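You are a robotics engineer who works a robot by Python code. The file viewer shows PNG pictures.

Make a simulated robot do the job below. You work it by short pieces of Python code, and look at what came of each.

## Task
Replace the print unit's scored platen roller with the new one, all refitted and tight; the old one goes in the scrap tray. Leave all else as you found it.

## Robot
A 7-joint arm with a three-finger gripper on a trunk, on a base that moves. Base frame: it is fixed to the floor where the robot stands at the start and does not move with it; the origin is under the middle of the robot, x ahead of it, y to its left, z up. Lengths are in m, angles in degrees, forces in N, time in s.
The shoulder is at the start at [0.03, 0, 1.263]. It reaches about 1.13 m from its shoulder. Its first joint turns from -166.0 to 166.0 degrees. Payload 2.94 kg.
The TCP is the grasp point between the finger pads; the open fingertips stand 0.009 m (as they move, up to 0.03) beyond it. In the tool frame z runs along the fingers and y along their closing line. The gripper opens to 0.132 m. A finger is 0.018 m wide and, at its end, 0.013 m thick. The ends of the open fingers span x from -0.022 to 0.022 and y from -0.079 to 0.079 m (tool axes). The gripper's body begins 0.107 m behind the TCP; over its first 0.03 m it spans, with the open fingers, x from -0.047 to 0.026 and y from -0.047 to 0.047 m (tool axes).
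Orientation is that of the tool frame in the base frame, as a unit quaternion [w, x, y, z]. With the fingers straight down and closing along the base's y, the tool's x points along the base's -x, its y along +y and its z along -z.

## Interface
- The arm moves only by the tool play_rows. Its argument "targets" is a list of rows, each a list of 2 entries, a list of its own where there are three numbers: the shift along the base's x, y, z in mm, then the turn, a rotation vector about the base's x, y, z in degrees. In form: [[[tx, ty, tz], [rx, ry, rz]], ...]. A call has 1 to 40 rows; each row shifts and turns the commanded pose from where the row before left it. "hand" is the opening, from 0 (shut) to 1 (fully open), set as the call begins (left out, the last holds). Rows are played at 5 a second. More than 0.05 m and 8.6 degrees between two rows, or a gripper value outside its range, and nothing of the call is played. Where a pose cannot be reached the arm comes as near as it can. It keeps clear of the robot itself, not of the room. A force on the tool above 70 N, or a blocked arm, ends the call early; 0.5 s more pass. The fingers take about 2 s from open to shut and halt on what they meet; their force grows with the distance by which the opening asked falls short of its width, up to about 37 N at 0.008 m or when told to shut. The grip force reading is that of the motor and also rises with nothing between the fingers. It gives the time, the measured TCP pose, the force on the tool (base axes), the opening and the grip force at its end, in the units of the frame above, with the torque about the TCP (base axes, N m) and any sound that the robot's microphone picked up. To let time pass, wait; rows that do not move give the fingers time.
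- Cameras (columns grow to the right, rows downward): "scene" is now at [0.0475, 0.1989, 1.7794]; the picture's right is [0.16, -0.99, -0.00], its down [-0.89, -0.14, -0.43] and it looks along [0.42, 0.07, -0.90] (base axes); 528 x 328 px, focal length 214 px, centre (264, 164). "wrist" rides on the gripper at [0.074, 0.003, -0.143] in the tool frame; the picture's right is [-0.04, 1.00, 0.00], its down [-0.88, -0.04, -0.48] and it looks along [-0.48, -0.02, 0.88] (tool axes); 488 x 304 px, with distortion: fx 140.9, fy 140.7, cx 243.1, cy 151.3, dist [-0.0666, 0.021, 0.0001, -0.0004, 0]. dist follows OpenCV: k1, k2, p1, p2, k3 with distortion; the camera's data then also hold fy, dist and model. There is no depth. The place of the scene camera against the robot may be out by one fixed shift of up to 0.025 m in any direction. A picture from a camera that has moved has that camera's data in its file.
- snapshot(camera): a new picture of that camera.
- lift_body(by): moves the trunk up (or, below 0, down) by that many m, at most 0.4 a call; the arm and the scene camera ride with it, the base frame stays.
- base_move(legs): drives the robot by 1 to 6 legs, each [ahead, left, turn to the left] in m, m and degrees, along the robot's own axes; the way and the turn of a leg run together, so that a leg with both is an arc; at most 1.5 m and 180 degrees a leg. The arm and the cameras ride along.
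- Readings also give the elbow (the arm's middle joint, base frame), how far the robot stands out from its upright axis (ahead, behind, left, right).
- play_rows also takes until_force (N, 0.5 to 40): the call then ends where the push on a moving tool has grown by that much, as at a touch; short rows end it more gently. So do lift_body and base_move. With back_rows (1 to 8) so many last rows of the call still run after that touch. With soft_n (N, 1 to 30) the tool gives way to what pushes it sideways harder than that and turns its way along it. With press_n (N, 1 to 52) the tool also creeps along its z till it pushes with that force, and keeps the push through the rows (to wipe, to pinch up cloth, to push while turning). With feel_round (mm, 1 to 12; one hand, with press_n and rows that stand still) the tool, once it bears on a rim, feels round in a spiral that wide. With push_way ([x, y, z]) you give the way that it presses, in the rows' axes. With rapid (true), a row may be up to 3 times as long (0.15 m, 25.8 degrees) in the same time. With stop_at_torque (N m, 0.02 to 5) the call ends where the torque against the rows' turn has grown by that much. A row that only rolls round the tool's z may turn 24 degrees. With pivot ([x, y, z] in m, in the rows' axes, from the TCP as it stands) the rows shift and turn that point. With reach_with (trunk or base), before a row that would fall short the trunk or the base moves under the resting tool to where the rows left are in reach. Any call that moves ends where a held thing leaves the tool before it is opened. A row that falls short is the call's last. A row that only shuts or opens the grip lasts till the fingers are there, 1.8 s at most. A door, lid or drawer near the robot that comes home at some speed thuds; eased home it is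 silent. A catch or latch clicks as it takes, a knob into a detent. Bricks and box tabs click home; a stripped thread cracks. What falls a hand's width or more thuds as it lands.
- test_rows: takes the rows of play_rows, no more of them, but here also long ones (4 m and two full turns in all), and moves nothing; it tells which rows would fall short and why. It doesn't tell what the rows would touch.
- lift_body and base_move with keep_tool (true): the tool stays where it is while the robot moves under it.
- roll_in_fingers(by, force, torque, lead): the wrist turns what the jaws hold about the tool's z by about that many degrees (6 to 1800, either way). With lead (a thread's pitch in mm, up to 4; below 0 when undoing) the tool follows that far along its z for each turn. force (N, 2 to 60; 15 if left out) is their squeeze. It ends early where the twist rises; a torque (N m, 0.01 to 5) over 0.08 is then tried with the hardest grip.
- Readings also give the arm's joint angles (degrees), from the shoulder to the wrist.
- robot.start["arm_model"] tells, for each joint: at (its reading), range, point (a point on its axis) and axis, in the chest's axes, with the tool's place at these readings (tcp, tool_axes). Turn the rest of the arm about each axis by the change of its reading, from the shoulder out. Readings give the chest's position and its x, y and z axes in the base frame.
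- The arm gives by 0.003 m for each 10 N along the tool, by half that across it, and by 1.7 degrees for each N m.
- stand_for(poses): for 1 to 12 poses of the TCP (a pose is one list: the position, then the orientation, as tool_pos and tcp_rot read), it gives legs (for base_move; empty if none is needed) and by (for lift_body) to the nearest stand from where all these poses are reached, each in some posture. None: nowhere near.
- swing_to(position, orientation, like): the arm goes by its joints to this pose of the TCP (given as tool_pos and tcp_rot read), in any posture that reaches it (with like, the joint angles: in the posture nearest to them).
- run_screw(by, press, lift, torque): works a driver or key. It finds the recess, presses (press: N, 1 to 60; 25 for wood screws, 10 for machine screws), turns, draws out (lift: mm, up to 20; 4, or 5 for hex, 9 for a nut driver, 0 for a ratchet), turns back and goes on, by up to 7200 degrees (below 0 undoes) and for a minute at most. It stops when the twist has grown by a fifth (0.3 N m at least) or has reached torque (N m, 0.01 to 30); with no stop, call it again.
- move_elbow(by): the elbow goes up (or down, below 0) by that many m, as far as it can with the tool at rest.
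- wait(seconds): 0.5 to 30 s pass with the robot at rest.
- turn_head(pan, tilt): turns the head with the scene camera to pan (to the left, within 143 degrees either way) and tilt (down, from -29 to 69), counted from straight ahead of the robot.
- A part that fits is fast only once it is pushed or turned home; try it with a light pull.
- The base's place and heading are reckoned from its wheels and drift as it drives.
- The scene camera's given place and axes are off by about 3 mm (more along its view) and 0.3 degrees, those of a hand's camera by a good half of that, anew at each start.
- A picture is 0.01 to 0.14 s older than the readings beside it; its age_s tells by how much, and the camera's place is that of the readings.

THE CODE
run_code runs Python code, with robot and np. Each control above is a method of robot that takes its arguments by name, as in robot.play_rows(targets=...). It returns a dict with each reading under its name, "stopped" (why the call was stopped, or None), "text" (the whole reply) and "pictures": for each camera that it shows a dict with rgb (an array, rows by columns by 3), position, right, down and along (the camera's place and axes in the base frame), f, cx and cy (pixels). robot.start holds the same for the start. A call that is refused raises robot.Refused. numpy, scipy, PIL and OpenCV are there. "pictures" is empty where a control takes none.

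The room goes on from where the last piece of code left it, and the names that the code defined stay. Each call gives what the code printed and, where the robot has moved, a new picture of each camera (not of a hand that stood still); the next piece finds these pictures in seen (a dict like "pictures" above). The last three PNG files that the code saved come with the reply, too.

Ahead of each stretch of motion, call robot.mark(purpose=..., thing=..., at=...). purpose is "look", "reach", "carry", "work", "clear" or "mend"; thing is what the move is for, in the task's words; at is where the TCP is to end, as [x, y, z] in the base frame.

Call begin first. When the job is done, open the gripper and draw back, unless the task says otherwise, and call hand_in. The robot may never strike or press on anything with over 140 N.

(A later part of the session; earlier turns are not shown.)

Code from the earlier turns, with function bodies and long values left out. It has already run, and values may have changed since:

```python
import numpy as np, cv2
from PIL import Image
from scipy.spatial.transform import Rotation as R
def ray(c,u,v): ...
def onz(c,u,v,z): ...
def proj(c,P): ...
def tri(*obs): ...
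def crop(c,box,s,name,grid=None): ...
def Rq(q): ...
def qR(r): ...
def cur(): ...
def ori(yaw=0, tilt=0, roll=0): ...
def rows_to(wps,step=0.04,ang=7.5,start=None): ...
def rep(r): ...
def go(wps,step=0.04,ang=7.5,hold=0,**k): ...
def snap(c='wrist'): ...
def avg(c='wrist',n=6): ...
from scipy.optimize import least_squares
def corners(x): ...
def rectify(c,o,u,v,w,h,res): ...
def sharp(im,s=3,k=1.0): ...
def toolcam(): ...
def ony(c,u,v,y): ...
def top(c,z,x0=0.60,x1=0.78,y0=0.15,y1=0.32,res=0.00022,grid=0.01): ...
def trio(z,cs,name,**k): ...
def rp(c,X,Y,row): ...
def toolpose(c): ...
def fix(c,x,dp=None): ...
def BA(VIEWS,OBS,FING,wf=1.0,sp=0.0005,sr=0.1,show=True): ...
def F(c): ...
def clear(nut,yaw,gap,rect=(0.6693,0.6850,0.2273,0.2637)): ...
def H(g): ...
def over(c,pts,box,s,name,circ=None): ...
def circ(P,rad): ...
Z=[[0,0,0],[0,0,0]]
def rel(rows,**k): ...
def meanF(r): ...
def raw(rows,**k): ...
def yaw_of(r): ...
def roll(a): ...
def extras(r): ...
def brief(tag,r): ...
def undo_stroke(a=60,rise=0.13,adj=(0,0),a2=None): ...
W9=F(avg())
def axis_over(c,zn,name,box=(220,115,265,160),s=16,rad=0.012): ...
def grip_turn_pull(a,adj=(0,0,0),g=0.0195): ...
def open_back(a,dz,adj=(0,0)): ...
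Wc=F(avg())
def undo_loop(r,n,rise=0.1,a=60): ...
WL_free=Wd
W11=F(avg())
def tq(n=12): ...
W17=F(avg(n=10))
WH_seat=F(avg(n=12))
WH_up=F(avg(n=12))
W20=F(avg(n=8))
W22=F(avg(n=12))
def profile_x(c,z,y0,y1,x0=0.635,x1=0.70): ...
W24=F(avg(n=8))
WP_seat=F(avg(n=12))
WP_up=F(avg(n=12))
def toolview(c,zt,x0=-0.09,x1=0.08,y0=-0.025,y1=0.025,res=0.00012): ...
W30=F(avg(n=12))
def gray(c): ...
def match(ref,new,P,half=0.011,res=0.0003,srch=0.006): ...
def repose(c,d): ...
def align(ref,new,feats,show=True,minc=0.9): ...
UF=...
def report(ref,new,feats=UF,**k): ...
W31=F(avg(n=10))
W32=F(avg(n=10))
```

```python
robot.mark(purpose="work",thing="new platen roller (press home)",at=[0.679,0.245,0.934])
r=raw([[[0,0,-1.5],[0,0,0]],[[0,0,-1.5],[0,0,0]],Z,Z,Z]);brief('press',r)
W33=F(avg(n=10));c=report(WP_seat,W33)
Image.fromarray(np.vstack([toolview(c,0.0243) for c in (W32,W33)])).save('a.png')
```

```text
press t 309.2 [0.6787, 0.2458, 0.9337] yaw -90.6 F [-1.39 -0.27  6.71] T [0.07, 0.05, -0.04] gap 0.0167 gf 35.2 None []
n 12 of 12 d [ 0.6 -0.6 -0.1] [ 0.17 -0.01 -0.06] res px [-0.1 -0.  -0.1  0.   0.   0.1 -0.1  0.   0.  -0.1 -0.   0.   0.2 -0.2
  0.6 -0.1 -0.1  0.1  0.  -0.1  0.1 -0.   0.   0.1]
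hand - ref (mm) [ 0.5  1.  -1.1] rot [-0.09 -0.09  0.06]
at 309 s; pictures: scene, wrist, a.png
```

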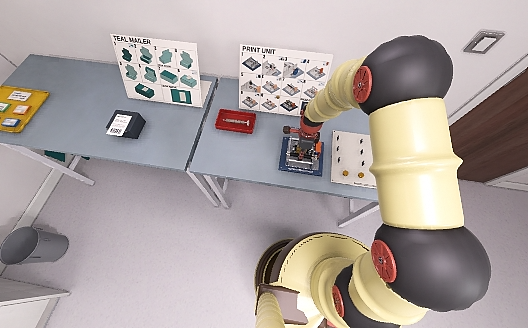

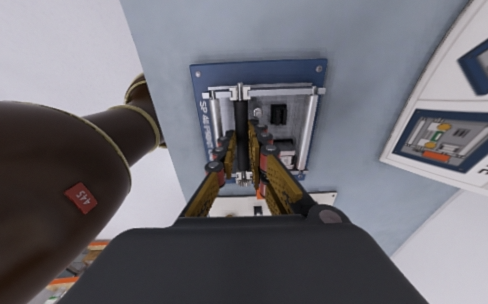

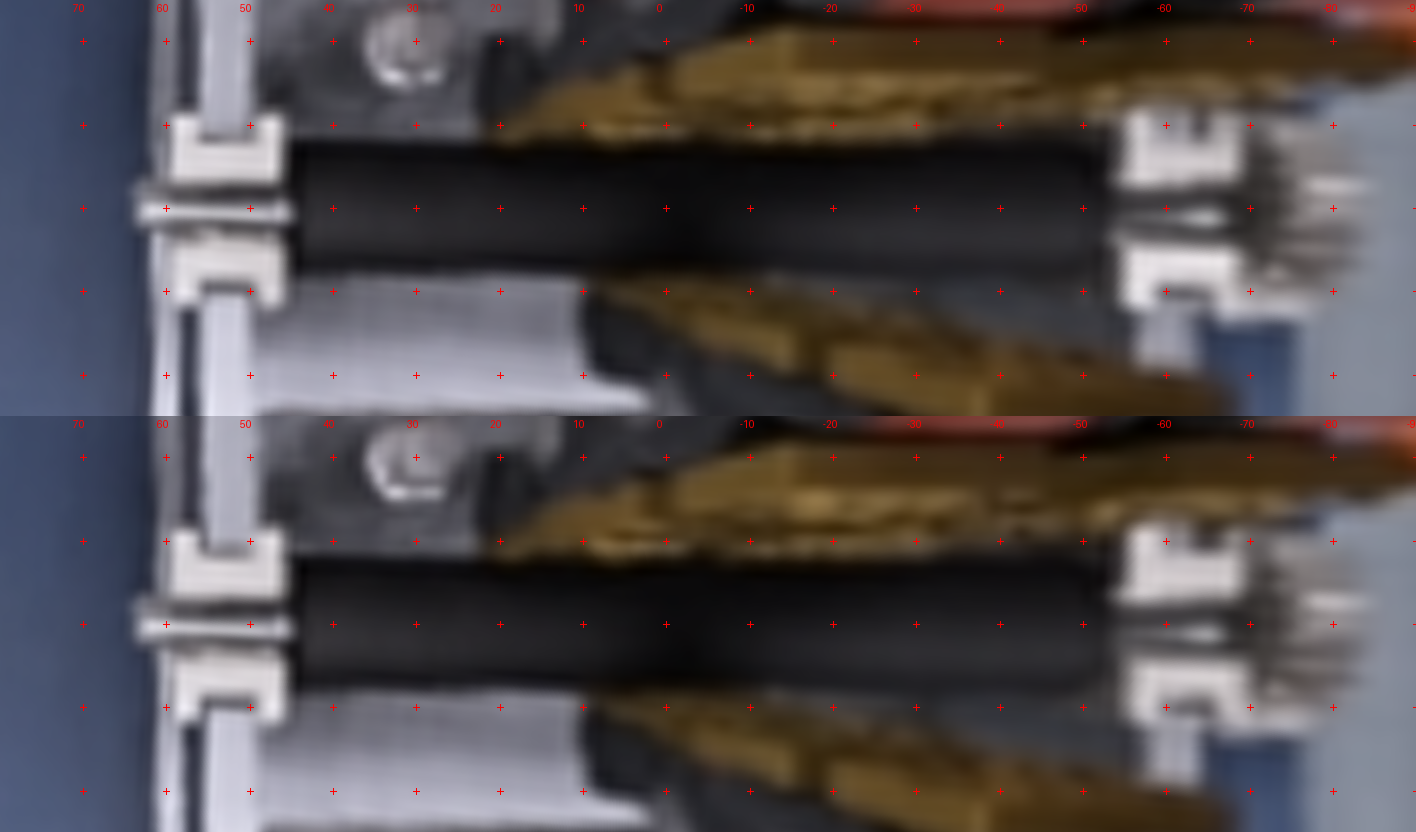

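```python
robot.mark(purpose="clear",thing="new platen roller",at=[0.679,0.245,0.972])
r=raw([[[0.3,0,2.5],[0,0,0]],Z,Z,Z],hand=H(0.021));brief('open',r)
r=rel([[[0.3,0,4],[0,0,0]],[[0,0,5],[0,0,0]],[[0,0,10],[0,0,0]],[[0,0,17],[0,0,0]]])
W34=F(avg(n=12));c34=report(W22,W34)
kw=dict(x0=0.635,x1=0.715,y0=0.15,y1=0.33,res=0.00012)
Image.fromarray(np.vstack([top(W22,0.911,**kw),top(c34,0.911,**kw)])).save('a.png')
```

```text
open t 310.1 [0.6776, 0.2455, 0.934] yaw -90.6 F [0.09 0.2  0.1 ] T [-0.01, 0.0, -0.02] gap 0.0208 gf 0.0 None []
t 311.4 p [0.6779, 0.2452, 0.9686] rot [  0.3   0.  -90.6] F [-0.1, 1.0, -0.2] T [0.03, 0.0, -0.01] gap 0.0208 gf 0.1 stop None ["joints allow a turn about the tool's z of: [60.0, -270.0]"]
n 9 of 12 d [ 0.6 -0.5 -0.4] [0.05 0.   0.  ] res px [ 0.  -0.  -0.1 -0.1  0.   0.1 -0.   0.  -0.  -0.1 -0.  -0.   0.  -0.1
  1.1  0.1  0.   0.1]
hand - ref (mm) [-0.4  1.4 -1.6] rot [ 0.16 -0.18  0.05]
at 311 s; pictures: scene, wrist, a.png
```

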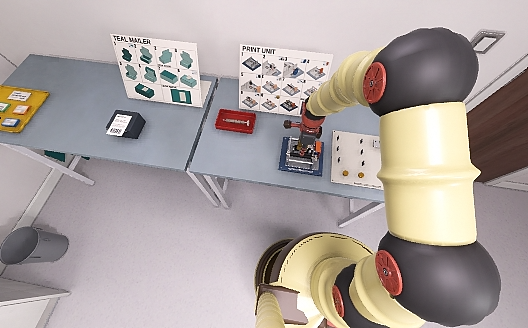

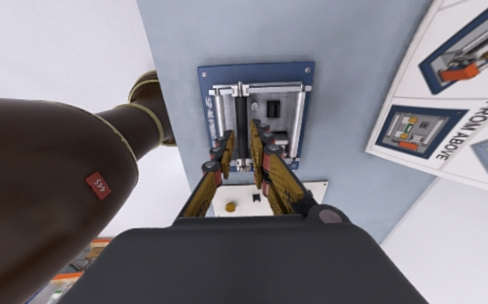

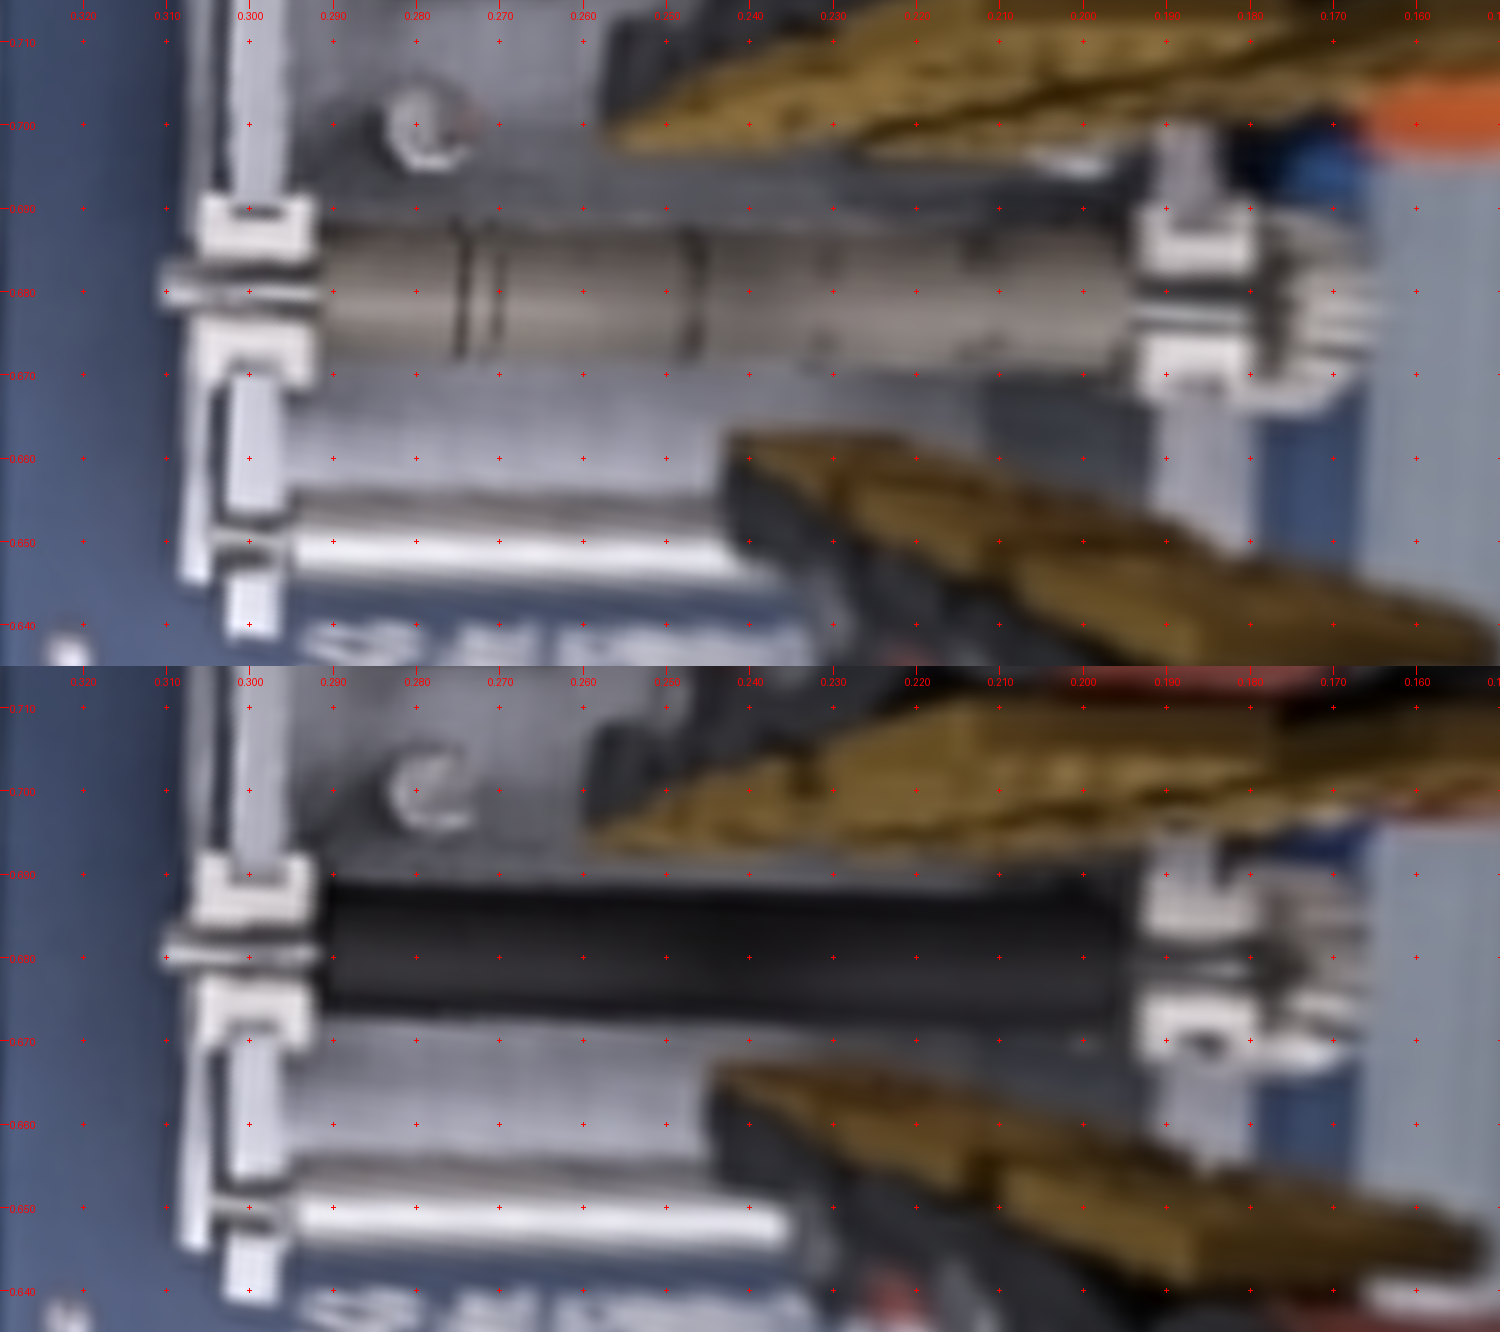

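```python
robot.mark(purpose="reach",thing="print head",at=[0.816,-0.145,0.902])
r=go([([0.69,0.21,0.99],None),([0.80,-0.11,0.97],None),([0.8163,-0.1445,0.945],None,0.025),([0.8163,-0.1445,0.922],ori(yaw=-90.6),0.012)],hold=1,hand=H(0.049))
W35=F(avg(n=12))
zh=W20['tp'][2]-0.0216
o=W20['tp']
HF=[(o[0]+0.011,o[1]+0.036,zh,0.007),(o[0]-0.017,o[1]+0.044,zh,0.006),(o[0]+0.017,o[1]+0.044,zh,0.005),(o[0]+0.005,o[1]+0.018,zh,0.005),(o[0]+0.010,o[1]-0.036,zh,0.006),(o[0]+0.005,o[1]-0.02,zh,0.005),(o[0]-0.008,o[1]+0.017,zh+0.012,0.006),(o[0]+0.011,o[1]+0.013,zh+0.005,0.005),(o[0]+0.011,o[1]-0.013,zh+0.005,0.005)]
MF=[(0.822,-0.043,0.88,0.012),(0.762,-0.042,0.88,0.012),(0.637,-0.035,0.882,0.016),(0.70,-0.045,0.88,0.012),(0.731,-0.186,0.875,0.012),(0.597,-0.217,0.867,0.012)]
c=report(W20,W35,HF)
Image.fromarray(np.vstack([toolview(WH_seat,0.0216,x0=-0.06,x1=0.06,y0=-0.03,y1=0.03),toolview(W35,0.0216+c['tp'][2]-o[2],x0=-0.06,x1=0.06,y0=-0.03,y1=0.03)])).save('a.png')
```

```text
t 315.6 p [0.8157, -0.1457, 0.9225] rot [  0.1   0.  -90.6] F [-0.5, -1.3, -0.3] T [0.0, 0.0, 0.01] gap 0.0486 gf 0.0 stop None ["joints allow a turn about the tool's z of: [100.0, -240.0]"]
n 8 of 9 d [-0.4 -1.3  1.8] [-0.03 -0.03  0.  ] res px [ 0.   0.1 -0.  -0.2 -0.3  0.   0.2 -0.  -0.   0.4  0.2 -0.1 -0.1  0.1
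 -0.1 -0.2]
hand - ref (mm) [ 0.4 -0.3 22. ] rot [ 0.33 -0.    0.07]
at 316 s; pictures: scene, wrist, a.png
```

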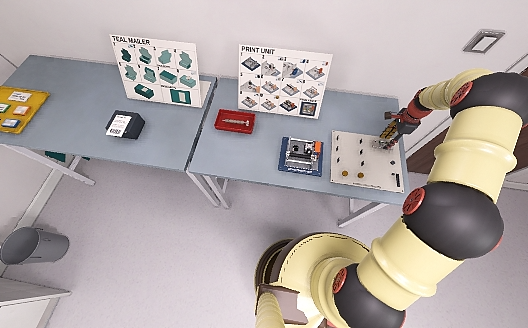

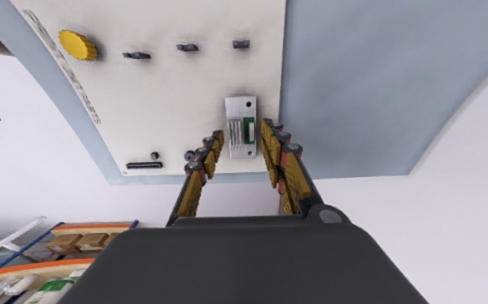

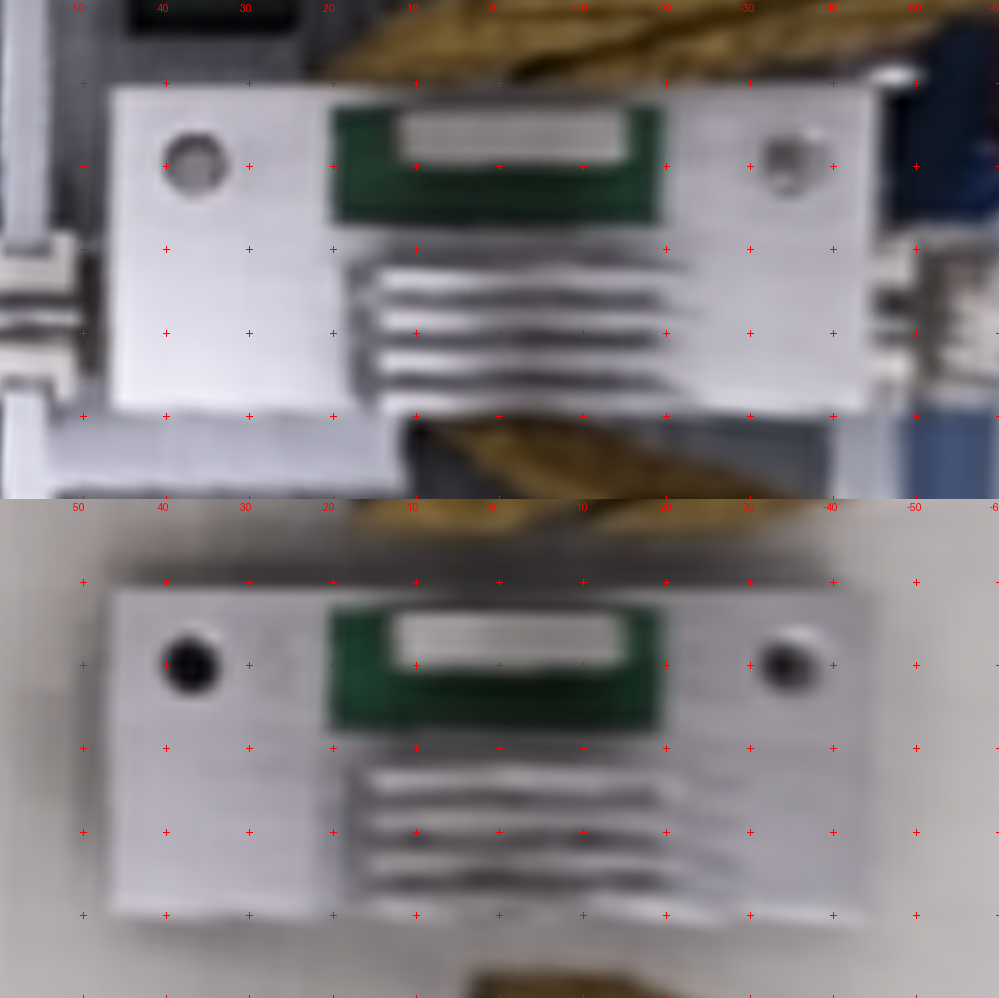

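```python
r=rel([[[-0.4,0.3,-8],[0,0,0]],[[0,0,-6],[0,0,0]],[[0,0,-4],[0,0,0]],[[0,0,-3.5],[0,0,0]]],until_force=4)
W36=F(avg(n=6));c=report(W20,W36,HF)
dd=(W20['tp']-c['tp'])*1000
assert np.abs(dd).max()<3.5
r=raw([[[dd[0]*0.7,dd[1]*0.7,dd[2]*0.7],[0,0,0]],Z,Z,Z,Z,Z],hand=H(0.032));brief('grip',r)
assert 0.037<r['finger_gap']<0.040
robot.mark(purpose="carry",thing="print head",at=[0.688,0.244,0.9525])
r=go([(cur()[0]+[0,0,0.012],None,0.006),([0.812,-0.135,0.95],None,0.025),([0.79,-0.08,0.98],None),([0.695,0.21,0.995],None),([0.688,0.244,0.988],None,0.02),([0.688,0.244,0.974],ori(yaw=-90.7),0.007)],hold=1)
W37=F(avg(n=12));c=report(WH_seat,W37)
Image.fromarray(np.vstack([toolview(w,0.0216,x0=-0.07,x1=0.07,y0=-0.03,y1=0.03) for w in (WH_up,W37)])).save('a.png')
```

```text
t 317.0 p [0.8169, -0.1456, 0.9017] rot [  0.1   0.  -90.6] F [0.4, -0.3, 0.2] T [0.03, 0.0, -0.02] gap 0.0486 gf 0.1 stop None ["joints allow a turn about the tool's z of: [100.0, -240.0]"]
n 8 of 9 d [-1.6  0.2 -0.6] [-0.02 -0.02 -0.04] res px [-0.  -0.1 -0.  -0.  -0.   0.1  0.1 -0.1 -0.1  0.3  0.2 -0.1 -0.1  0.8
  0.  -0.1]
hand - ref (mm) [1.1 0.9 0.1] rot [0.22 0.13 0.05]
grip t 319.0 [0.8146, -0.1461, 0.9029] yaw -90.7 F [-0.38  0.8   2.49] T [-0.02, -0.04, 0.0] gap 0.039 gf 22.5 None []
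t 323.8 p [0.6884, 0.2444, 0.9728] rot [ -0.3   0.1 -90.6] F [-0.3, 0.2, -0.8] T [0.02, 0.0, 0.0] gap 0.039 gf 22.2 stop None ["joints allow a turn about the tool's z of: [60.0, -270.0]"]
n 10 of 12 d [-0.9  0.1 -0.9] [ 0.04  0.06 -0.1 ] res px [ 0.  -0.  -0.1 -0.1  0.1 -0.  -0.   0.   0.   0.1 -0.   0.  -0.1  0.2
  2.4 -0.1 -1.   0.1 -0.1 -0.1]
hand - ref (mm) [ 1.7  1.5 21. ] rot [0.11 0.14 0.01]
at 324 s; pictures: scene, wrist, a.png
```

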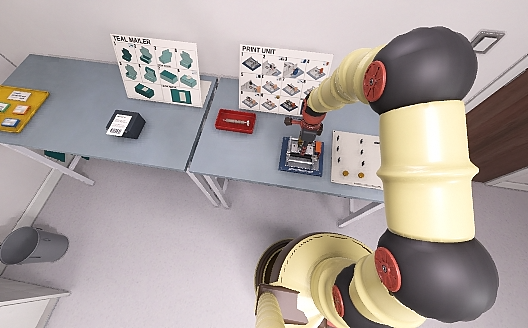

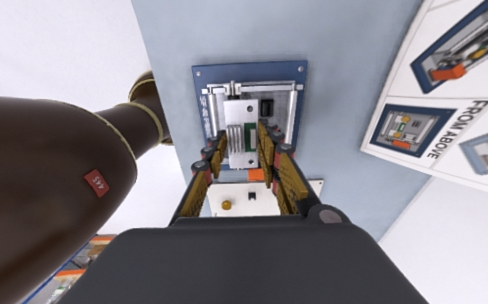

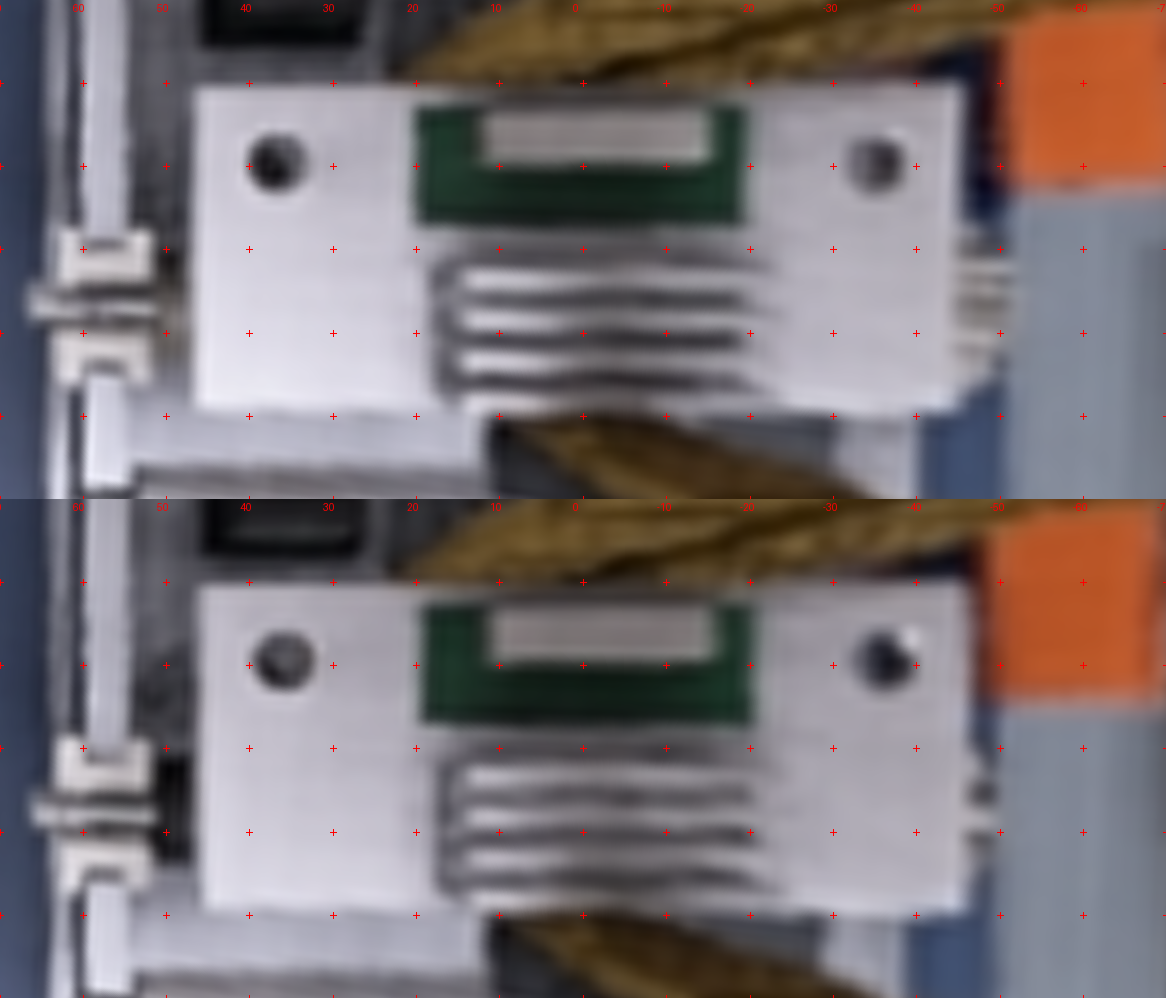

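```python
r=rel([[[-1.7,-0.6,-3.5],[0,0,0]],[[0,0,-3.5],[0,0,0]]],until_force=3)
W38=F(avg(n=12));c=report(WH_seat,W38)
```

```text
t 324.6 p [0.6873, 0.2441, 0.9661] rot [ -0.4   0.  -90.6] F [0.3, 0.4, -1.7] T [0.02, 0.02, 0.0] gap 0.039 gf 22.9 stop None ["joints allow a turn about the tool's z of: [60.0, -270.0]"]
n 10 of 12 d [-0.4  0.  -1. ] [0.36 0.16 0.05] res px [ 0.  -0.   0.   0.  -0.1 -0.1 -0.  -0.   0.   0.   0.   0.3 -0.1  0.2
  2.8  0.  -0.8 -0.9  0.  -0.1]
hand - ref (mm) [ 0.5  0.4 13. ] rot [0.4  0.41 0.06]
at 325 s; pictures: scene, wrist
```

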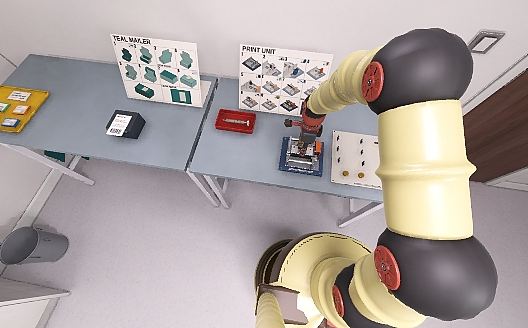

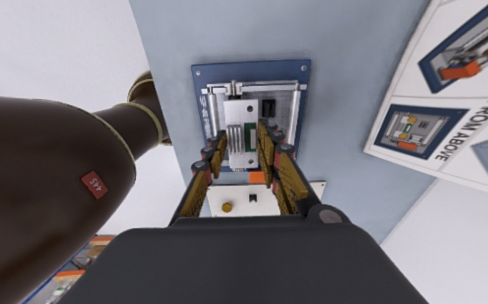

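```python
UF2=UF[:8]+[UF[11],(0.694,0.162,0.9347,0.006),(0.694,0.1855,0.9347,0.005),(0.68,0.301,0.916,0.009)]
def at(c,p): return c['tp']+c['tR'].apply(p)
for w in (WH_up,W37,W38):
    c=report(WH_seat,w,UF2)
    print('  holes',[((at(c,[sx-(0.0009 if w is not WH_up else 0),0.0107,0.025])-at(WH_seat,[sx,0.0105,0.025]))*1000).round(1) for sx in(0.0365,-0.0355)])
Image.fromarray(np.vstack([toolview(w,0.0216,x0=-0.07,x1=0.07,y0=-0.03,y1=0.03) for w in (WH_seat,W38)])).save('a.png')
```

```text
n 10 of 12 d [-1.1  1.1 -1.2] [0.21 0.1  0.05] res px [ 0.   0.   0.1 -0.   0.  -0.   0.   0.1  0.1  0.1 -0.2  0.  -0.1  0.
 -0.1 -0.1  0.1 -0.6 -0.   0. ]
hand - ref (mm) [-0.   0.7 16.3] rot [0.11 0.11 0.04]
  holes [array([ 0.1,  0.8, 16.4]), array([ 0.2,  0.8, 16.2])]
n 11 of 12 d [-1.  -0.2 -1.4] [ 0.24 -0.01 -0.07] res px [-0.  -0.  -0.1 -0.   0.1 -0.1  0.  -0.   0.1  0.  -0.1  0.1 -0.1  0.2
  2.5 -0.  -0.  -0.1 -1.3 -1.9 -0.   0.3]
hand - ref (mm) [ 1.6  1.2 20.6] rot [0.31 0.07 0.04]
  holes [array([ 1.7,  0.4, 20.7]), array([ 1.8,  0.4, 20.3])]
n 12 of 12 d [-0.6  0.  -1. ] [0.34 0.   0.1 ] res px [-0.  -0.1 -0.   0.1 -0.  -0.1  0.   0.   0.1  0.  -0.   0.3 -0.1  0.1
  2.7  0.   0.1 -0.1  0.5 -1.2 -0.4 -0.1 -0.2  0.3]
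hand - ref (mm) [ 0.3  0.4 12.9] rot [0.38 0.25 0.11]
  holes [array([ 0.3, -0.3, 13.1]), array([ 0.4, -0.3, 12.7])]
at 325 s; pictures: a.png
```

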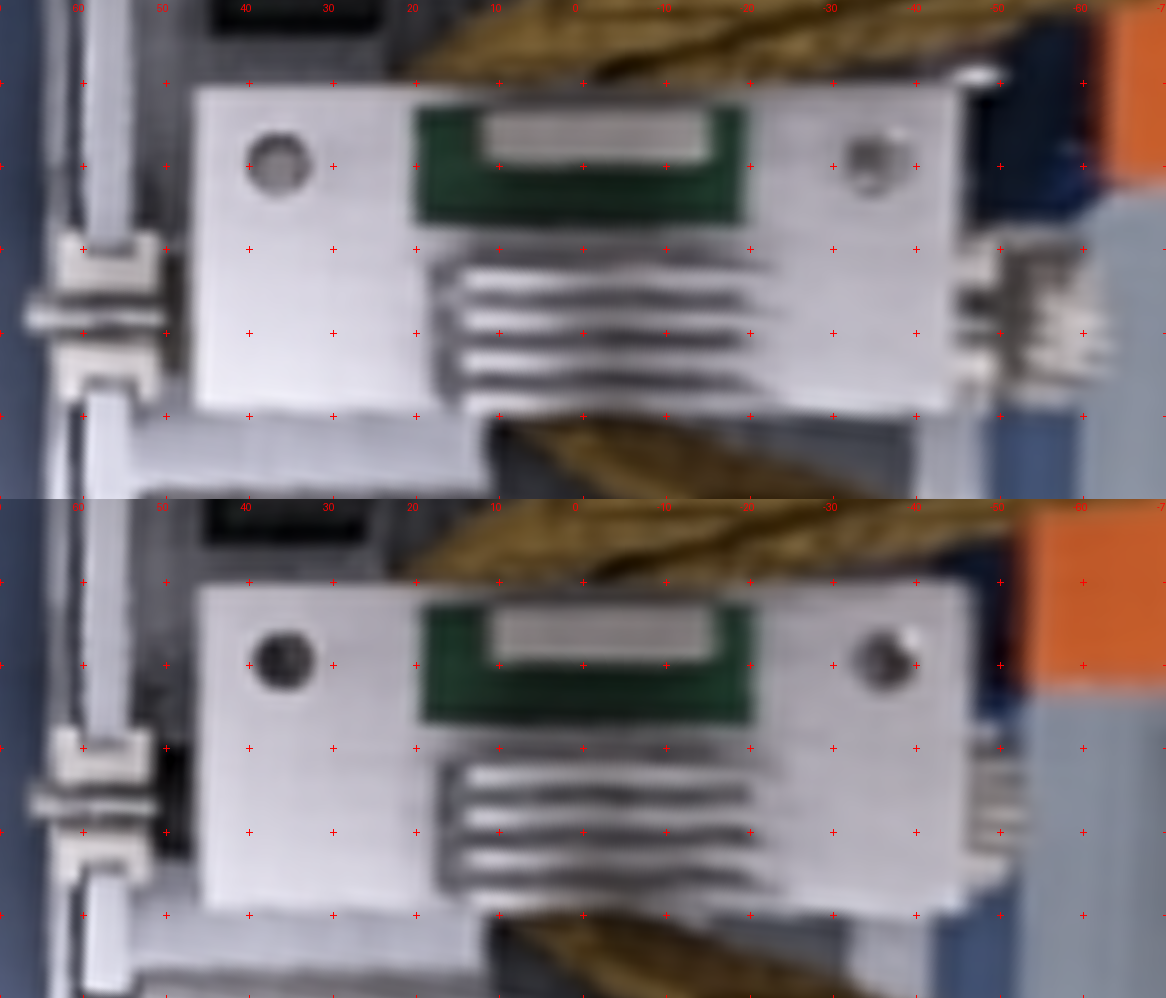

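```python
UF2=UF[:7]+[UF[11],(0.694,0.162,0.9347,0.006),(0.68,0.301,0.916,0.009)]
r=rel([[[-0.3,0.2,-1.2],[0,0,0]]]+[[[0,0,-1.2],[0,0,0]]]*14,until_force=4)
W39=F(avg(n=12));c=report(WH_seat,W39,UF2)
Image.fromarray(np.vstack([toolview(w,0.0216,x0=-0.07,x1=0.07,y0=-0.03,y1=0.03) for w in (WH_seat,W39)])).save('a.png')
```

```text
t 328.1 p [0.6867, 0.2447, 0.9524] rot [  0.1   0.1 -90.6] F [0.3, -0.7, -1.3] T [0.0, -0.02, 0.0] gap 0.039 gf 22.6 stop stopped in row 15: the force on the tool changed by as much as was asked; the commanded pose now lies on the row's line, as far along as the tool got ["joints allow a turn about the tool's z of: [60.0, -270.0]", "stopped in row 15: the force on the tool changed by as much as was asked; the commanded pose now lies on the row's line, as far along as the tool got"]
n 10 of 10 d [ 0.8 -0.4  0.5] [-0.02  0.03  0.11] res px [-0.  -0.  -0.1  0.   0.1 -0.   0.1  0.   0.  -0.1  0.  -0.1 -0.   0.
  0.1  0.  -0.   0.  -0.2  0.4]
hand - ref (mm) [-0.4  0.9  0. ] rot [0.28 0.14 0.1 ]
at 328 s; pictures: scene, wrist, a.png
```

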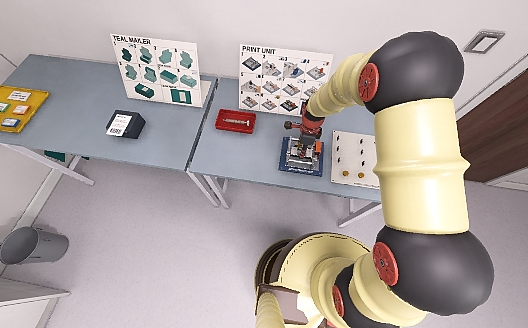

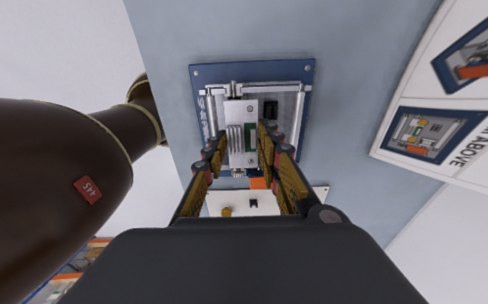

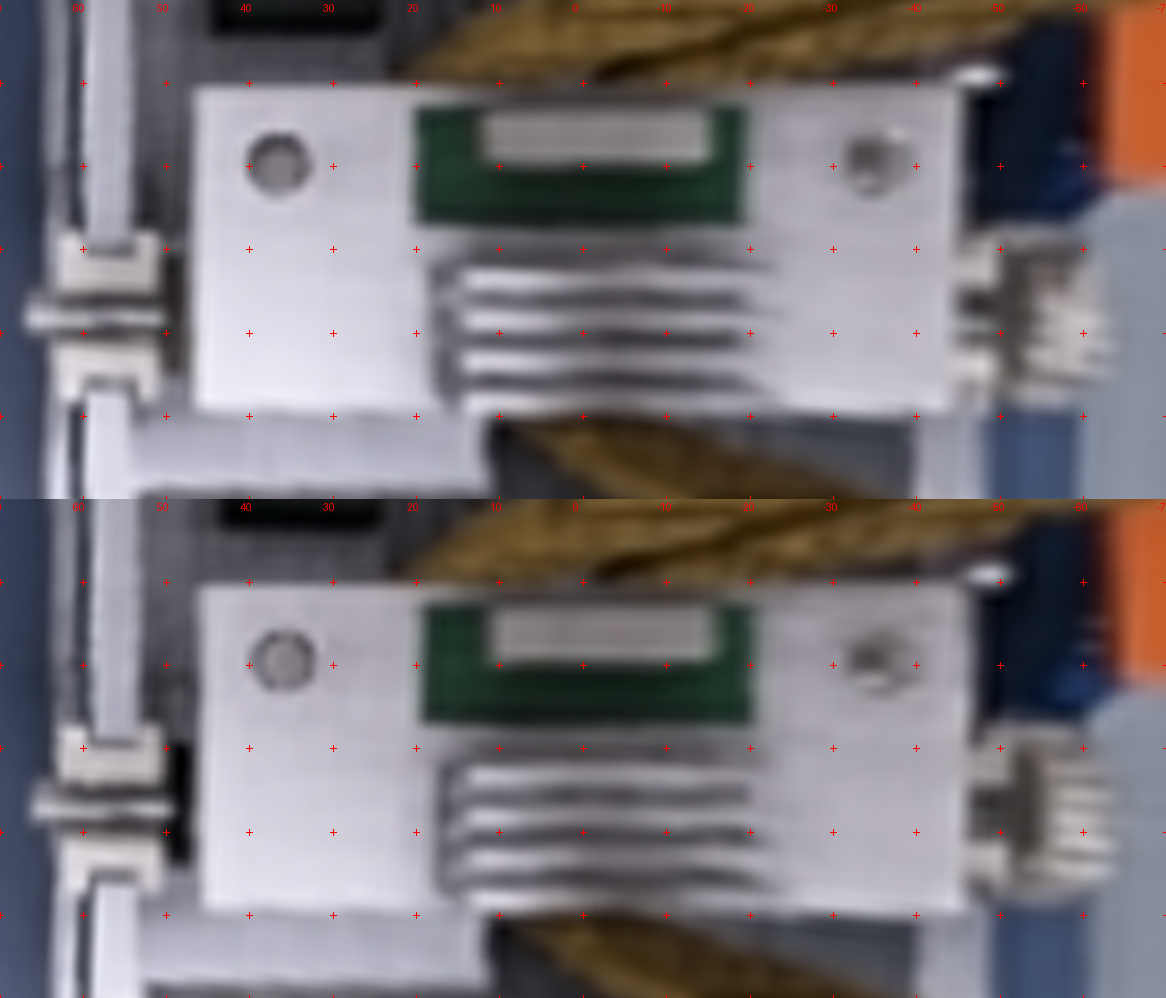

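```python
robot.mark(purpose="work",thing="print head (press home)",at=[0.687,0.245,0.952])
r=raw([[[0,0,-1.5],[0,0,0]],[[0,0,-1.5],[0,0,0]],Z,Z]);brief('press',r)
c=report(WH_seat,F(avg(n=6)),UF2)
robot.mark(purpose="clear",thing="print head",at=[0.687,0.245,0.98])
r=rel([[[0,0,2.0],[0,0,0]],Z,Z,Z,[[0,0,8],[0,0,0]],[[0,0,18],[0,0,0]]],hand=H(0.048))
W40=F(avg(n=12));c40=report(W17,W40,UF2)
kw=dict(x0=0.655,x1=0.715,y0=0.16,y1=0.33,res=0.00012)
Image.fromarray(np.vstack([top(W17,0.9313,**kw),top(c40,0.9313,**kw)])).save('a.png')
```

```text
press t 328.9 [0.6871, 0.2449, 0.9529] yaw -90.5 F [-0.89 -0.14  6.04] T [0.09, -0.05, 0.08] gap 0.039 gf 22.9 None []
n 10 of 10 d [-0.5  0.4  0.6] [-0.03  0.02  0.2 ] res px [ 0.  -0.2 -0.1 -0.1  0.2 -0.1  0.   0.  -0.  -0.1  0.1  0.1 -0.2  0.
  0.1  0.  -0.1  0.  -0.2  0.4]
hand - ref (mm) [-0.5  1.5  0.2] rot [ 0.27 -0.26  0.26]
t 331.2 p [0.6873, 0.2451, 0.979] rot [  0.1  -0.3 -90.5] F [-0.7, -0.2, 0.0] T [0.0, 0.0, 0.01] gap 0.0481 gf 0.1 stop None ["joints allow a turn about the tool's z of: [60.0, -270.0]"]
n 10 of 10 d [-0.6 -0.2 -1.3] [0.17 0.   0.07] res px [-0.  -0.1 -0.   0.1 -0.1 -0.1  0.  -0.   0.   0.1  0.1  0.2 -0.  -0.2
  0.1 -0.1  0.1 -0.2 -0.2  0.3]
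hand - ref (mm) [ 1.8 -1.7 -0.4] rot [ 0.3  -0.43 -0.3 ]
at 331 s; pictures: scene, wrist, a.png
```

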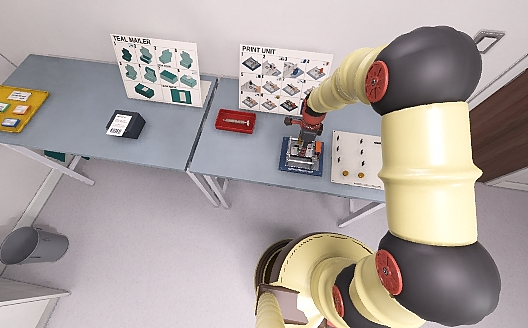

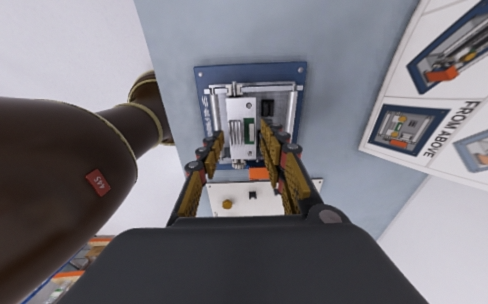

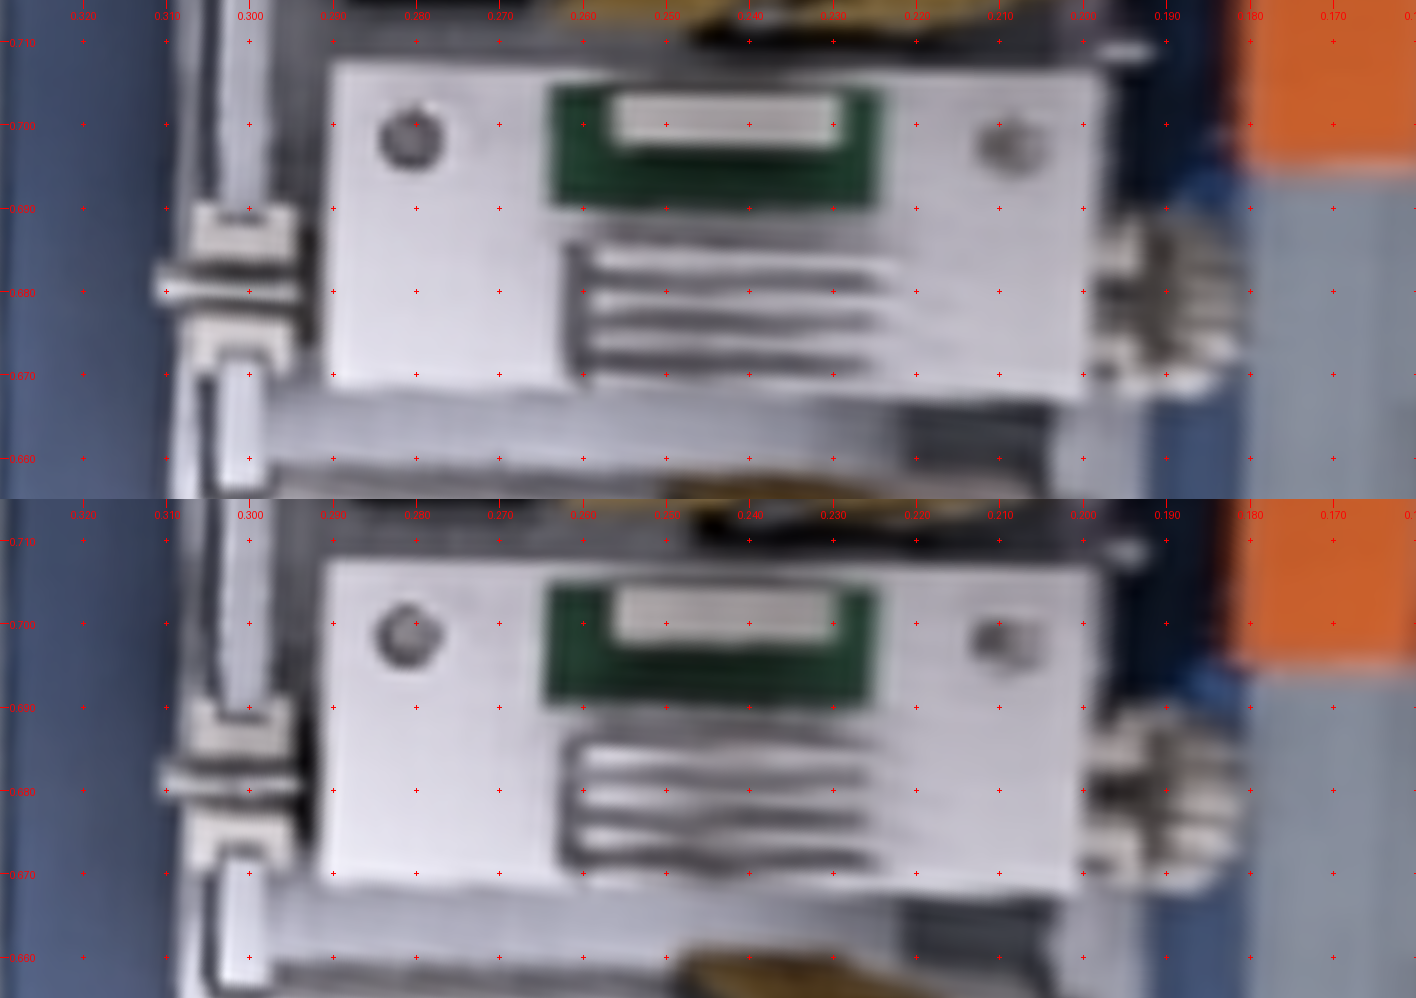

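```python
robot.mark(purpose="reach",thing="left thumb nut",at=[0.637,0.035,0.902])
r=go([([0.68,0.21,0.992],None),([0.645,0.07,0.975],ori(yaw=-82)),([0.637,0.035,0.945],ori(yaw=-80),0.025),([0.637,0.035,0.92],None,0.013)],hold=1,hand=H(0.034))
W41=F(avg(n=8))
def find_nut(c,zt,guess,R0=0.012,show=None):
    # fit the far half and the sides of the nut's top outline in the plane of its top (colour: brass vs. grey)
    res=0.0002;h=0.02
    im=rectify(c,[guess[0]-h,guess[1]-h,zt],[1,0,0],[0,1,0],2*h,2*h,res).astype(np.float32)
    return im
kw=dict(x0=0.61,x1=0.665,y0=0.005,y1=0.065,res=0.00008,grid=0.005)
Image.fromarray(np.hstack([top(W41,0.8825,**kw),top(W11,0.8825,**kw)])).save('a.png');print(W41['tp'],W11['tp'])
```

```text
t 333.6 p [0.6351, 0.034, 0.9198] rot [ -0.1   0.2 -79.9] F [0.2, -0.1, -0.4] T [-0.02, -0.01, -0.02] gap 0.0337 gf 0.1 stop None ["joints allow a turn about the tool's z of: [100.0, -240.0]"]
[0.63685059 0.03411238 0.91989704] [0.63889595 0.03590146 0.90493217]
at 334 s; pictures: scene, wrist, a.png
```

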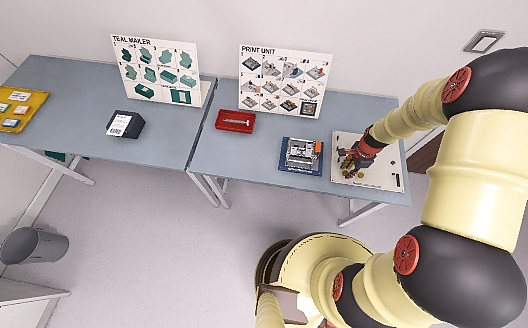

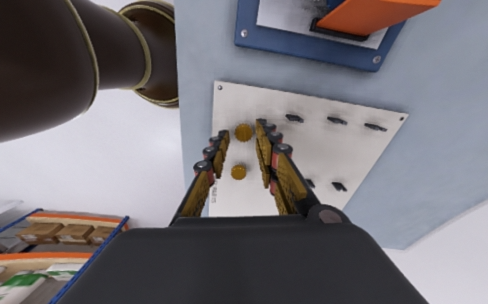

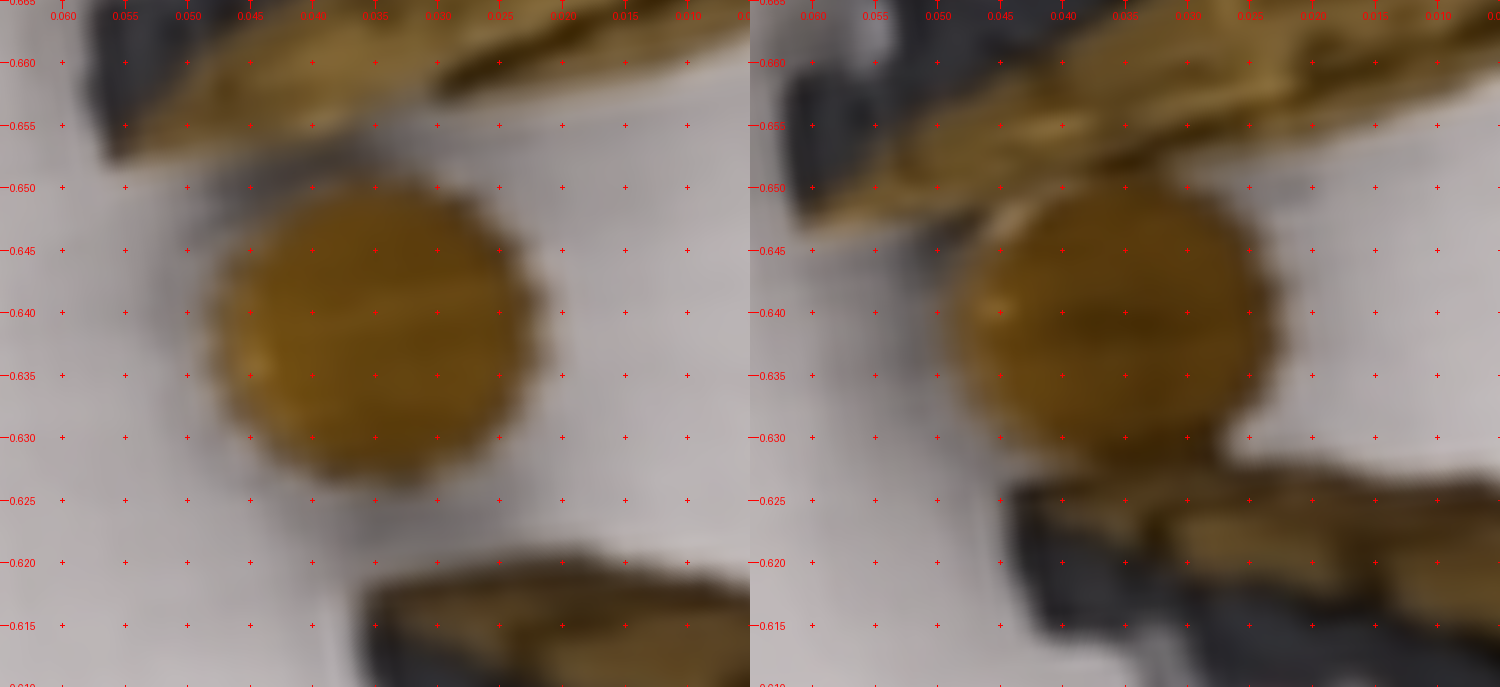

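```python
r=rel([[[1.5,-0.2,-7],[0,0,0]],[[0,0,-6],[0,0,0]],[[0,0,-4.3],[0,0,0]]],until_force=4)
W42=F(avg(n=8))
def nutview(cs,zs,name='a.png'):
    Image.fromarray(np.hstack([toolview(c,z,x0=-0.022,x1=0.026,y0=-0.022,y1=0.022,res=0.0001) for c,z in zip(cs,zs)])).save(name)
nutview([W11,W42],[0.0215,W42['tp'][2]-0.8834]);print(W42['tp'])
```

```text
t 335.3 p [0.6391, 0.0342, 0.9029] rot [ -0.1   0.2 -79.9] F [-0.3, -0.2, 0.2] T [0.03, 0.02, 0.0] gap 0.0337 gf 0.1 stop None ["joints allow a turn about the tool's z of: [100.0, -240.0]"]
[0.63938314 0.03544161 0.90124035]
at 335 s; pictures: scene, wrist, a.png
```

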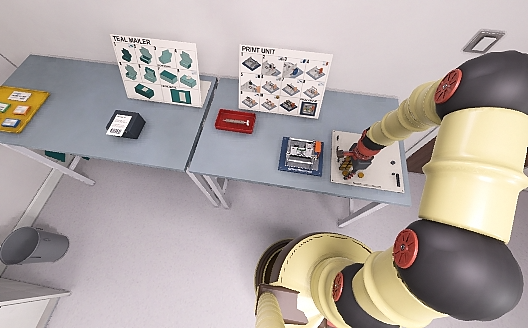

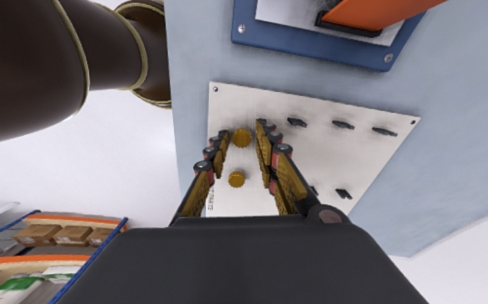

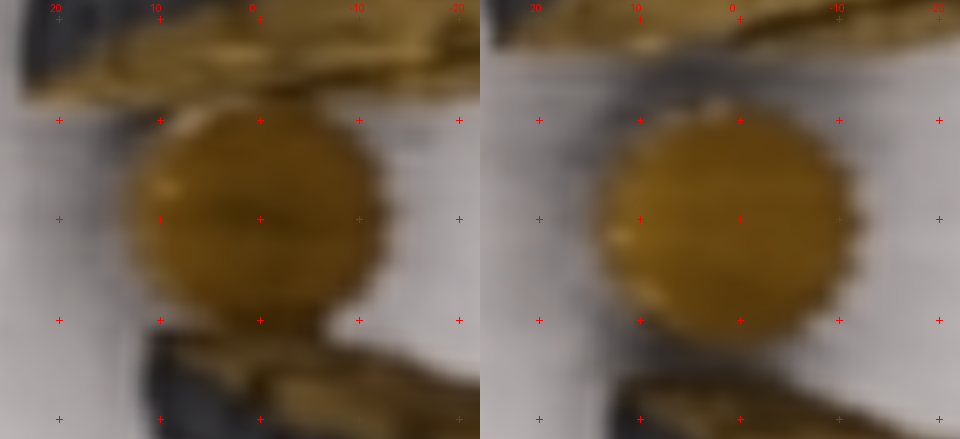

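```python
r=raw([[[-0.4,0,0],[0,0,0]],Z,Z,Z,Z],hand=H(0.018));brief('grip',r)
assert 0.022<r['finger_gap']<0.026
W43=F(avg(n=8))
robot.mark(purpose="carry",thing="left thumb nut",at=[0.6972,0.2808,0.970])
r=go([(cur()[0]+[0,0,0.015],None,0.008),([0.64,0.05,0.97],None,0.03),([0.65,0.10,0.995],None),([0.693,0.265,1.002],None),([0.6972,0.2808,0.994],None,0.015),([0.6972,0.2808,0.980],ori(yaw=-79.8),0.007)],hold=1)
W44=F(avg(n=12))
# reference: the picture in which the nut was still on its stud
UF3=UF[:7]+[UF[11],(0.694,0.162,0.9347,0.006),(0.68,0.301,0.916,0.009)]
c9=report(WH_seat,W9,UF3);cc=report(WH_seat,Wc,UF3);cf=report(WH_seat,WL_free,UF3);c44=report(WH_seat,W44,UF3)
for c in (c9,cc,cf,c44): print(at(c,[0,0,0.036]).round(4))
nutview([WL_free,W43,W44],[0.0215,0.0182,0.0182])
```

```text
grip t 337.0 [0.6374, 0.0334, 0.9015] yaw -79.9 F [-0.18  0.04  1.09] T [0.03, 0.0, -0.03] gap 0.0235 gf 21.3 None []
t 340.9 p [0.6979, 0.2829, 0.9795] rot [  0.1  -0.4 -80. ] F [0.3, 0.3, -0.2] T [0.01, -0.02, 0.02] gap 0.0235 gf 20.9 stop None ["joints allow a turn about the tool's z of: [70.0, -270.0]"]
n 4 of 10 d [-1.6  0.5  0. ] [-0.15  0.16  0.08] res px [ 0.   0.2 -0.1  0.3  0.3 -0.2 -0.2 -0.3]
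hand - ref (mm) [10.2 38.7 16.1] rot [ 0.36  0.47 11.19]
n 4 of 10 d [0.1 0.1 0.5] [-0.15  0.13  0.13] res px [ 0.   0.3 -0.1  0.3  0.3 -0.2 -0.1 -0.3]
hand - ref (mm) [10.2 38.  17.4] rot [-0.16  0.54 11.29]
n 5 of 10 d [0.5 1.2 0.8] [-1.13  0.29  0.2 ] res px [ 0.1 -0.  -0.2  0.2 -0.  -0.1 -0.1 -0.5  2.3  0.9]
hand - ref (mm) [11.5 39.4 25.1] rot [-1.09  0.88 11.02]
n 5 of 10 d [0.9 1.3 1.4] [-0.85  0.21  0.35] res px [ 0.  -0.  -0.1  0.3 -0.1 -0.1 -0.  -0.5  1.5  1. ]
hand - ref (mm) [10.9 40.3 26.9] rot [-0.8  -0.   11.04]
[0.6974 0.2826 0.933 ]
[0.6974 0.2816 0.9343]
[0.6985 0.2824 0.942 ]
[0.6985 0.2835 0.9438]
at 341 s; pictures: scene, wrist, a.png
```

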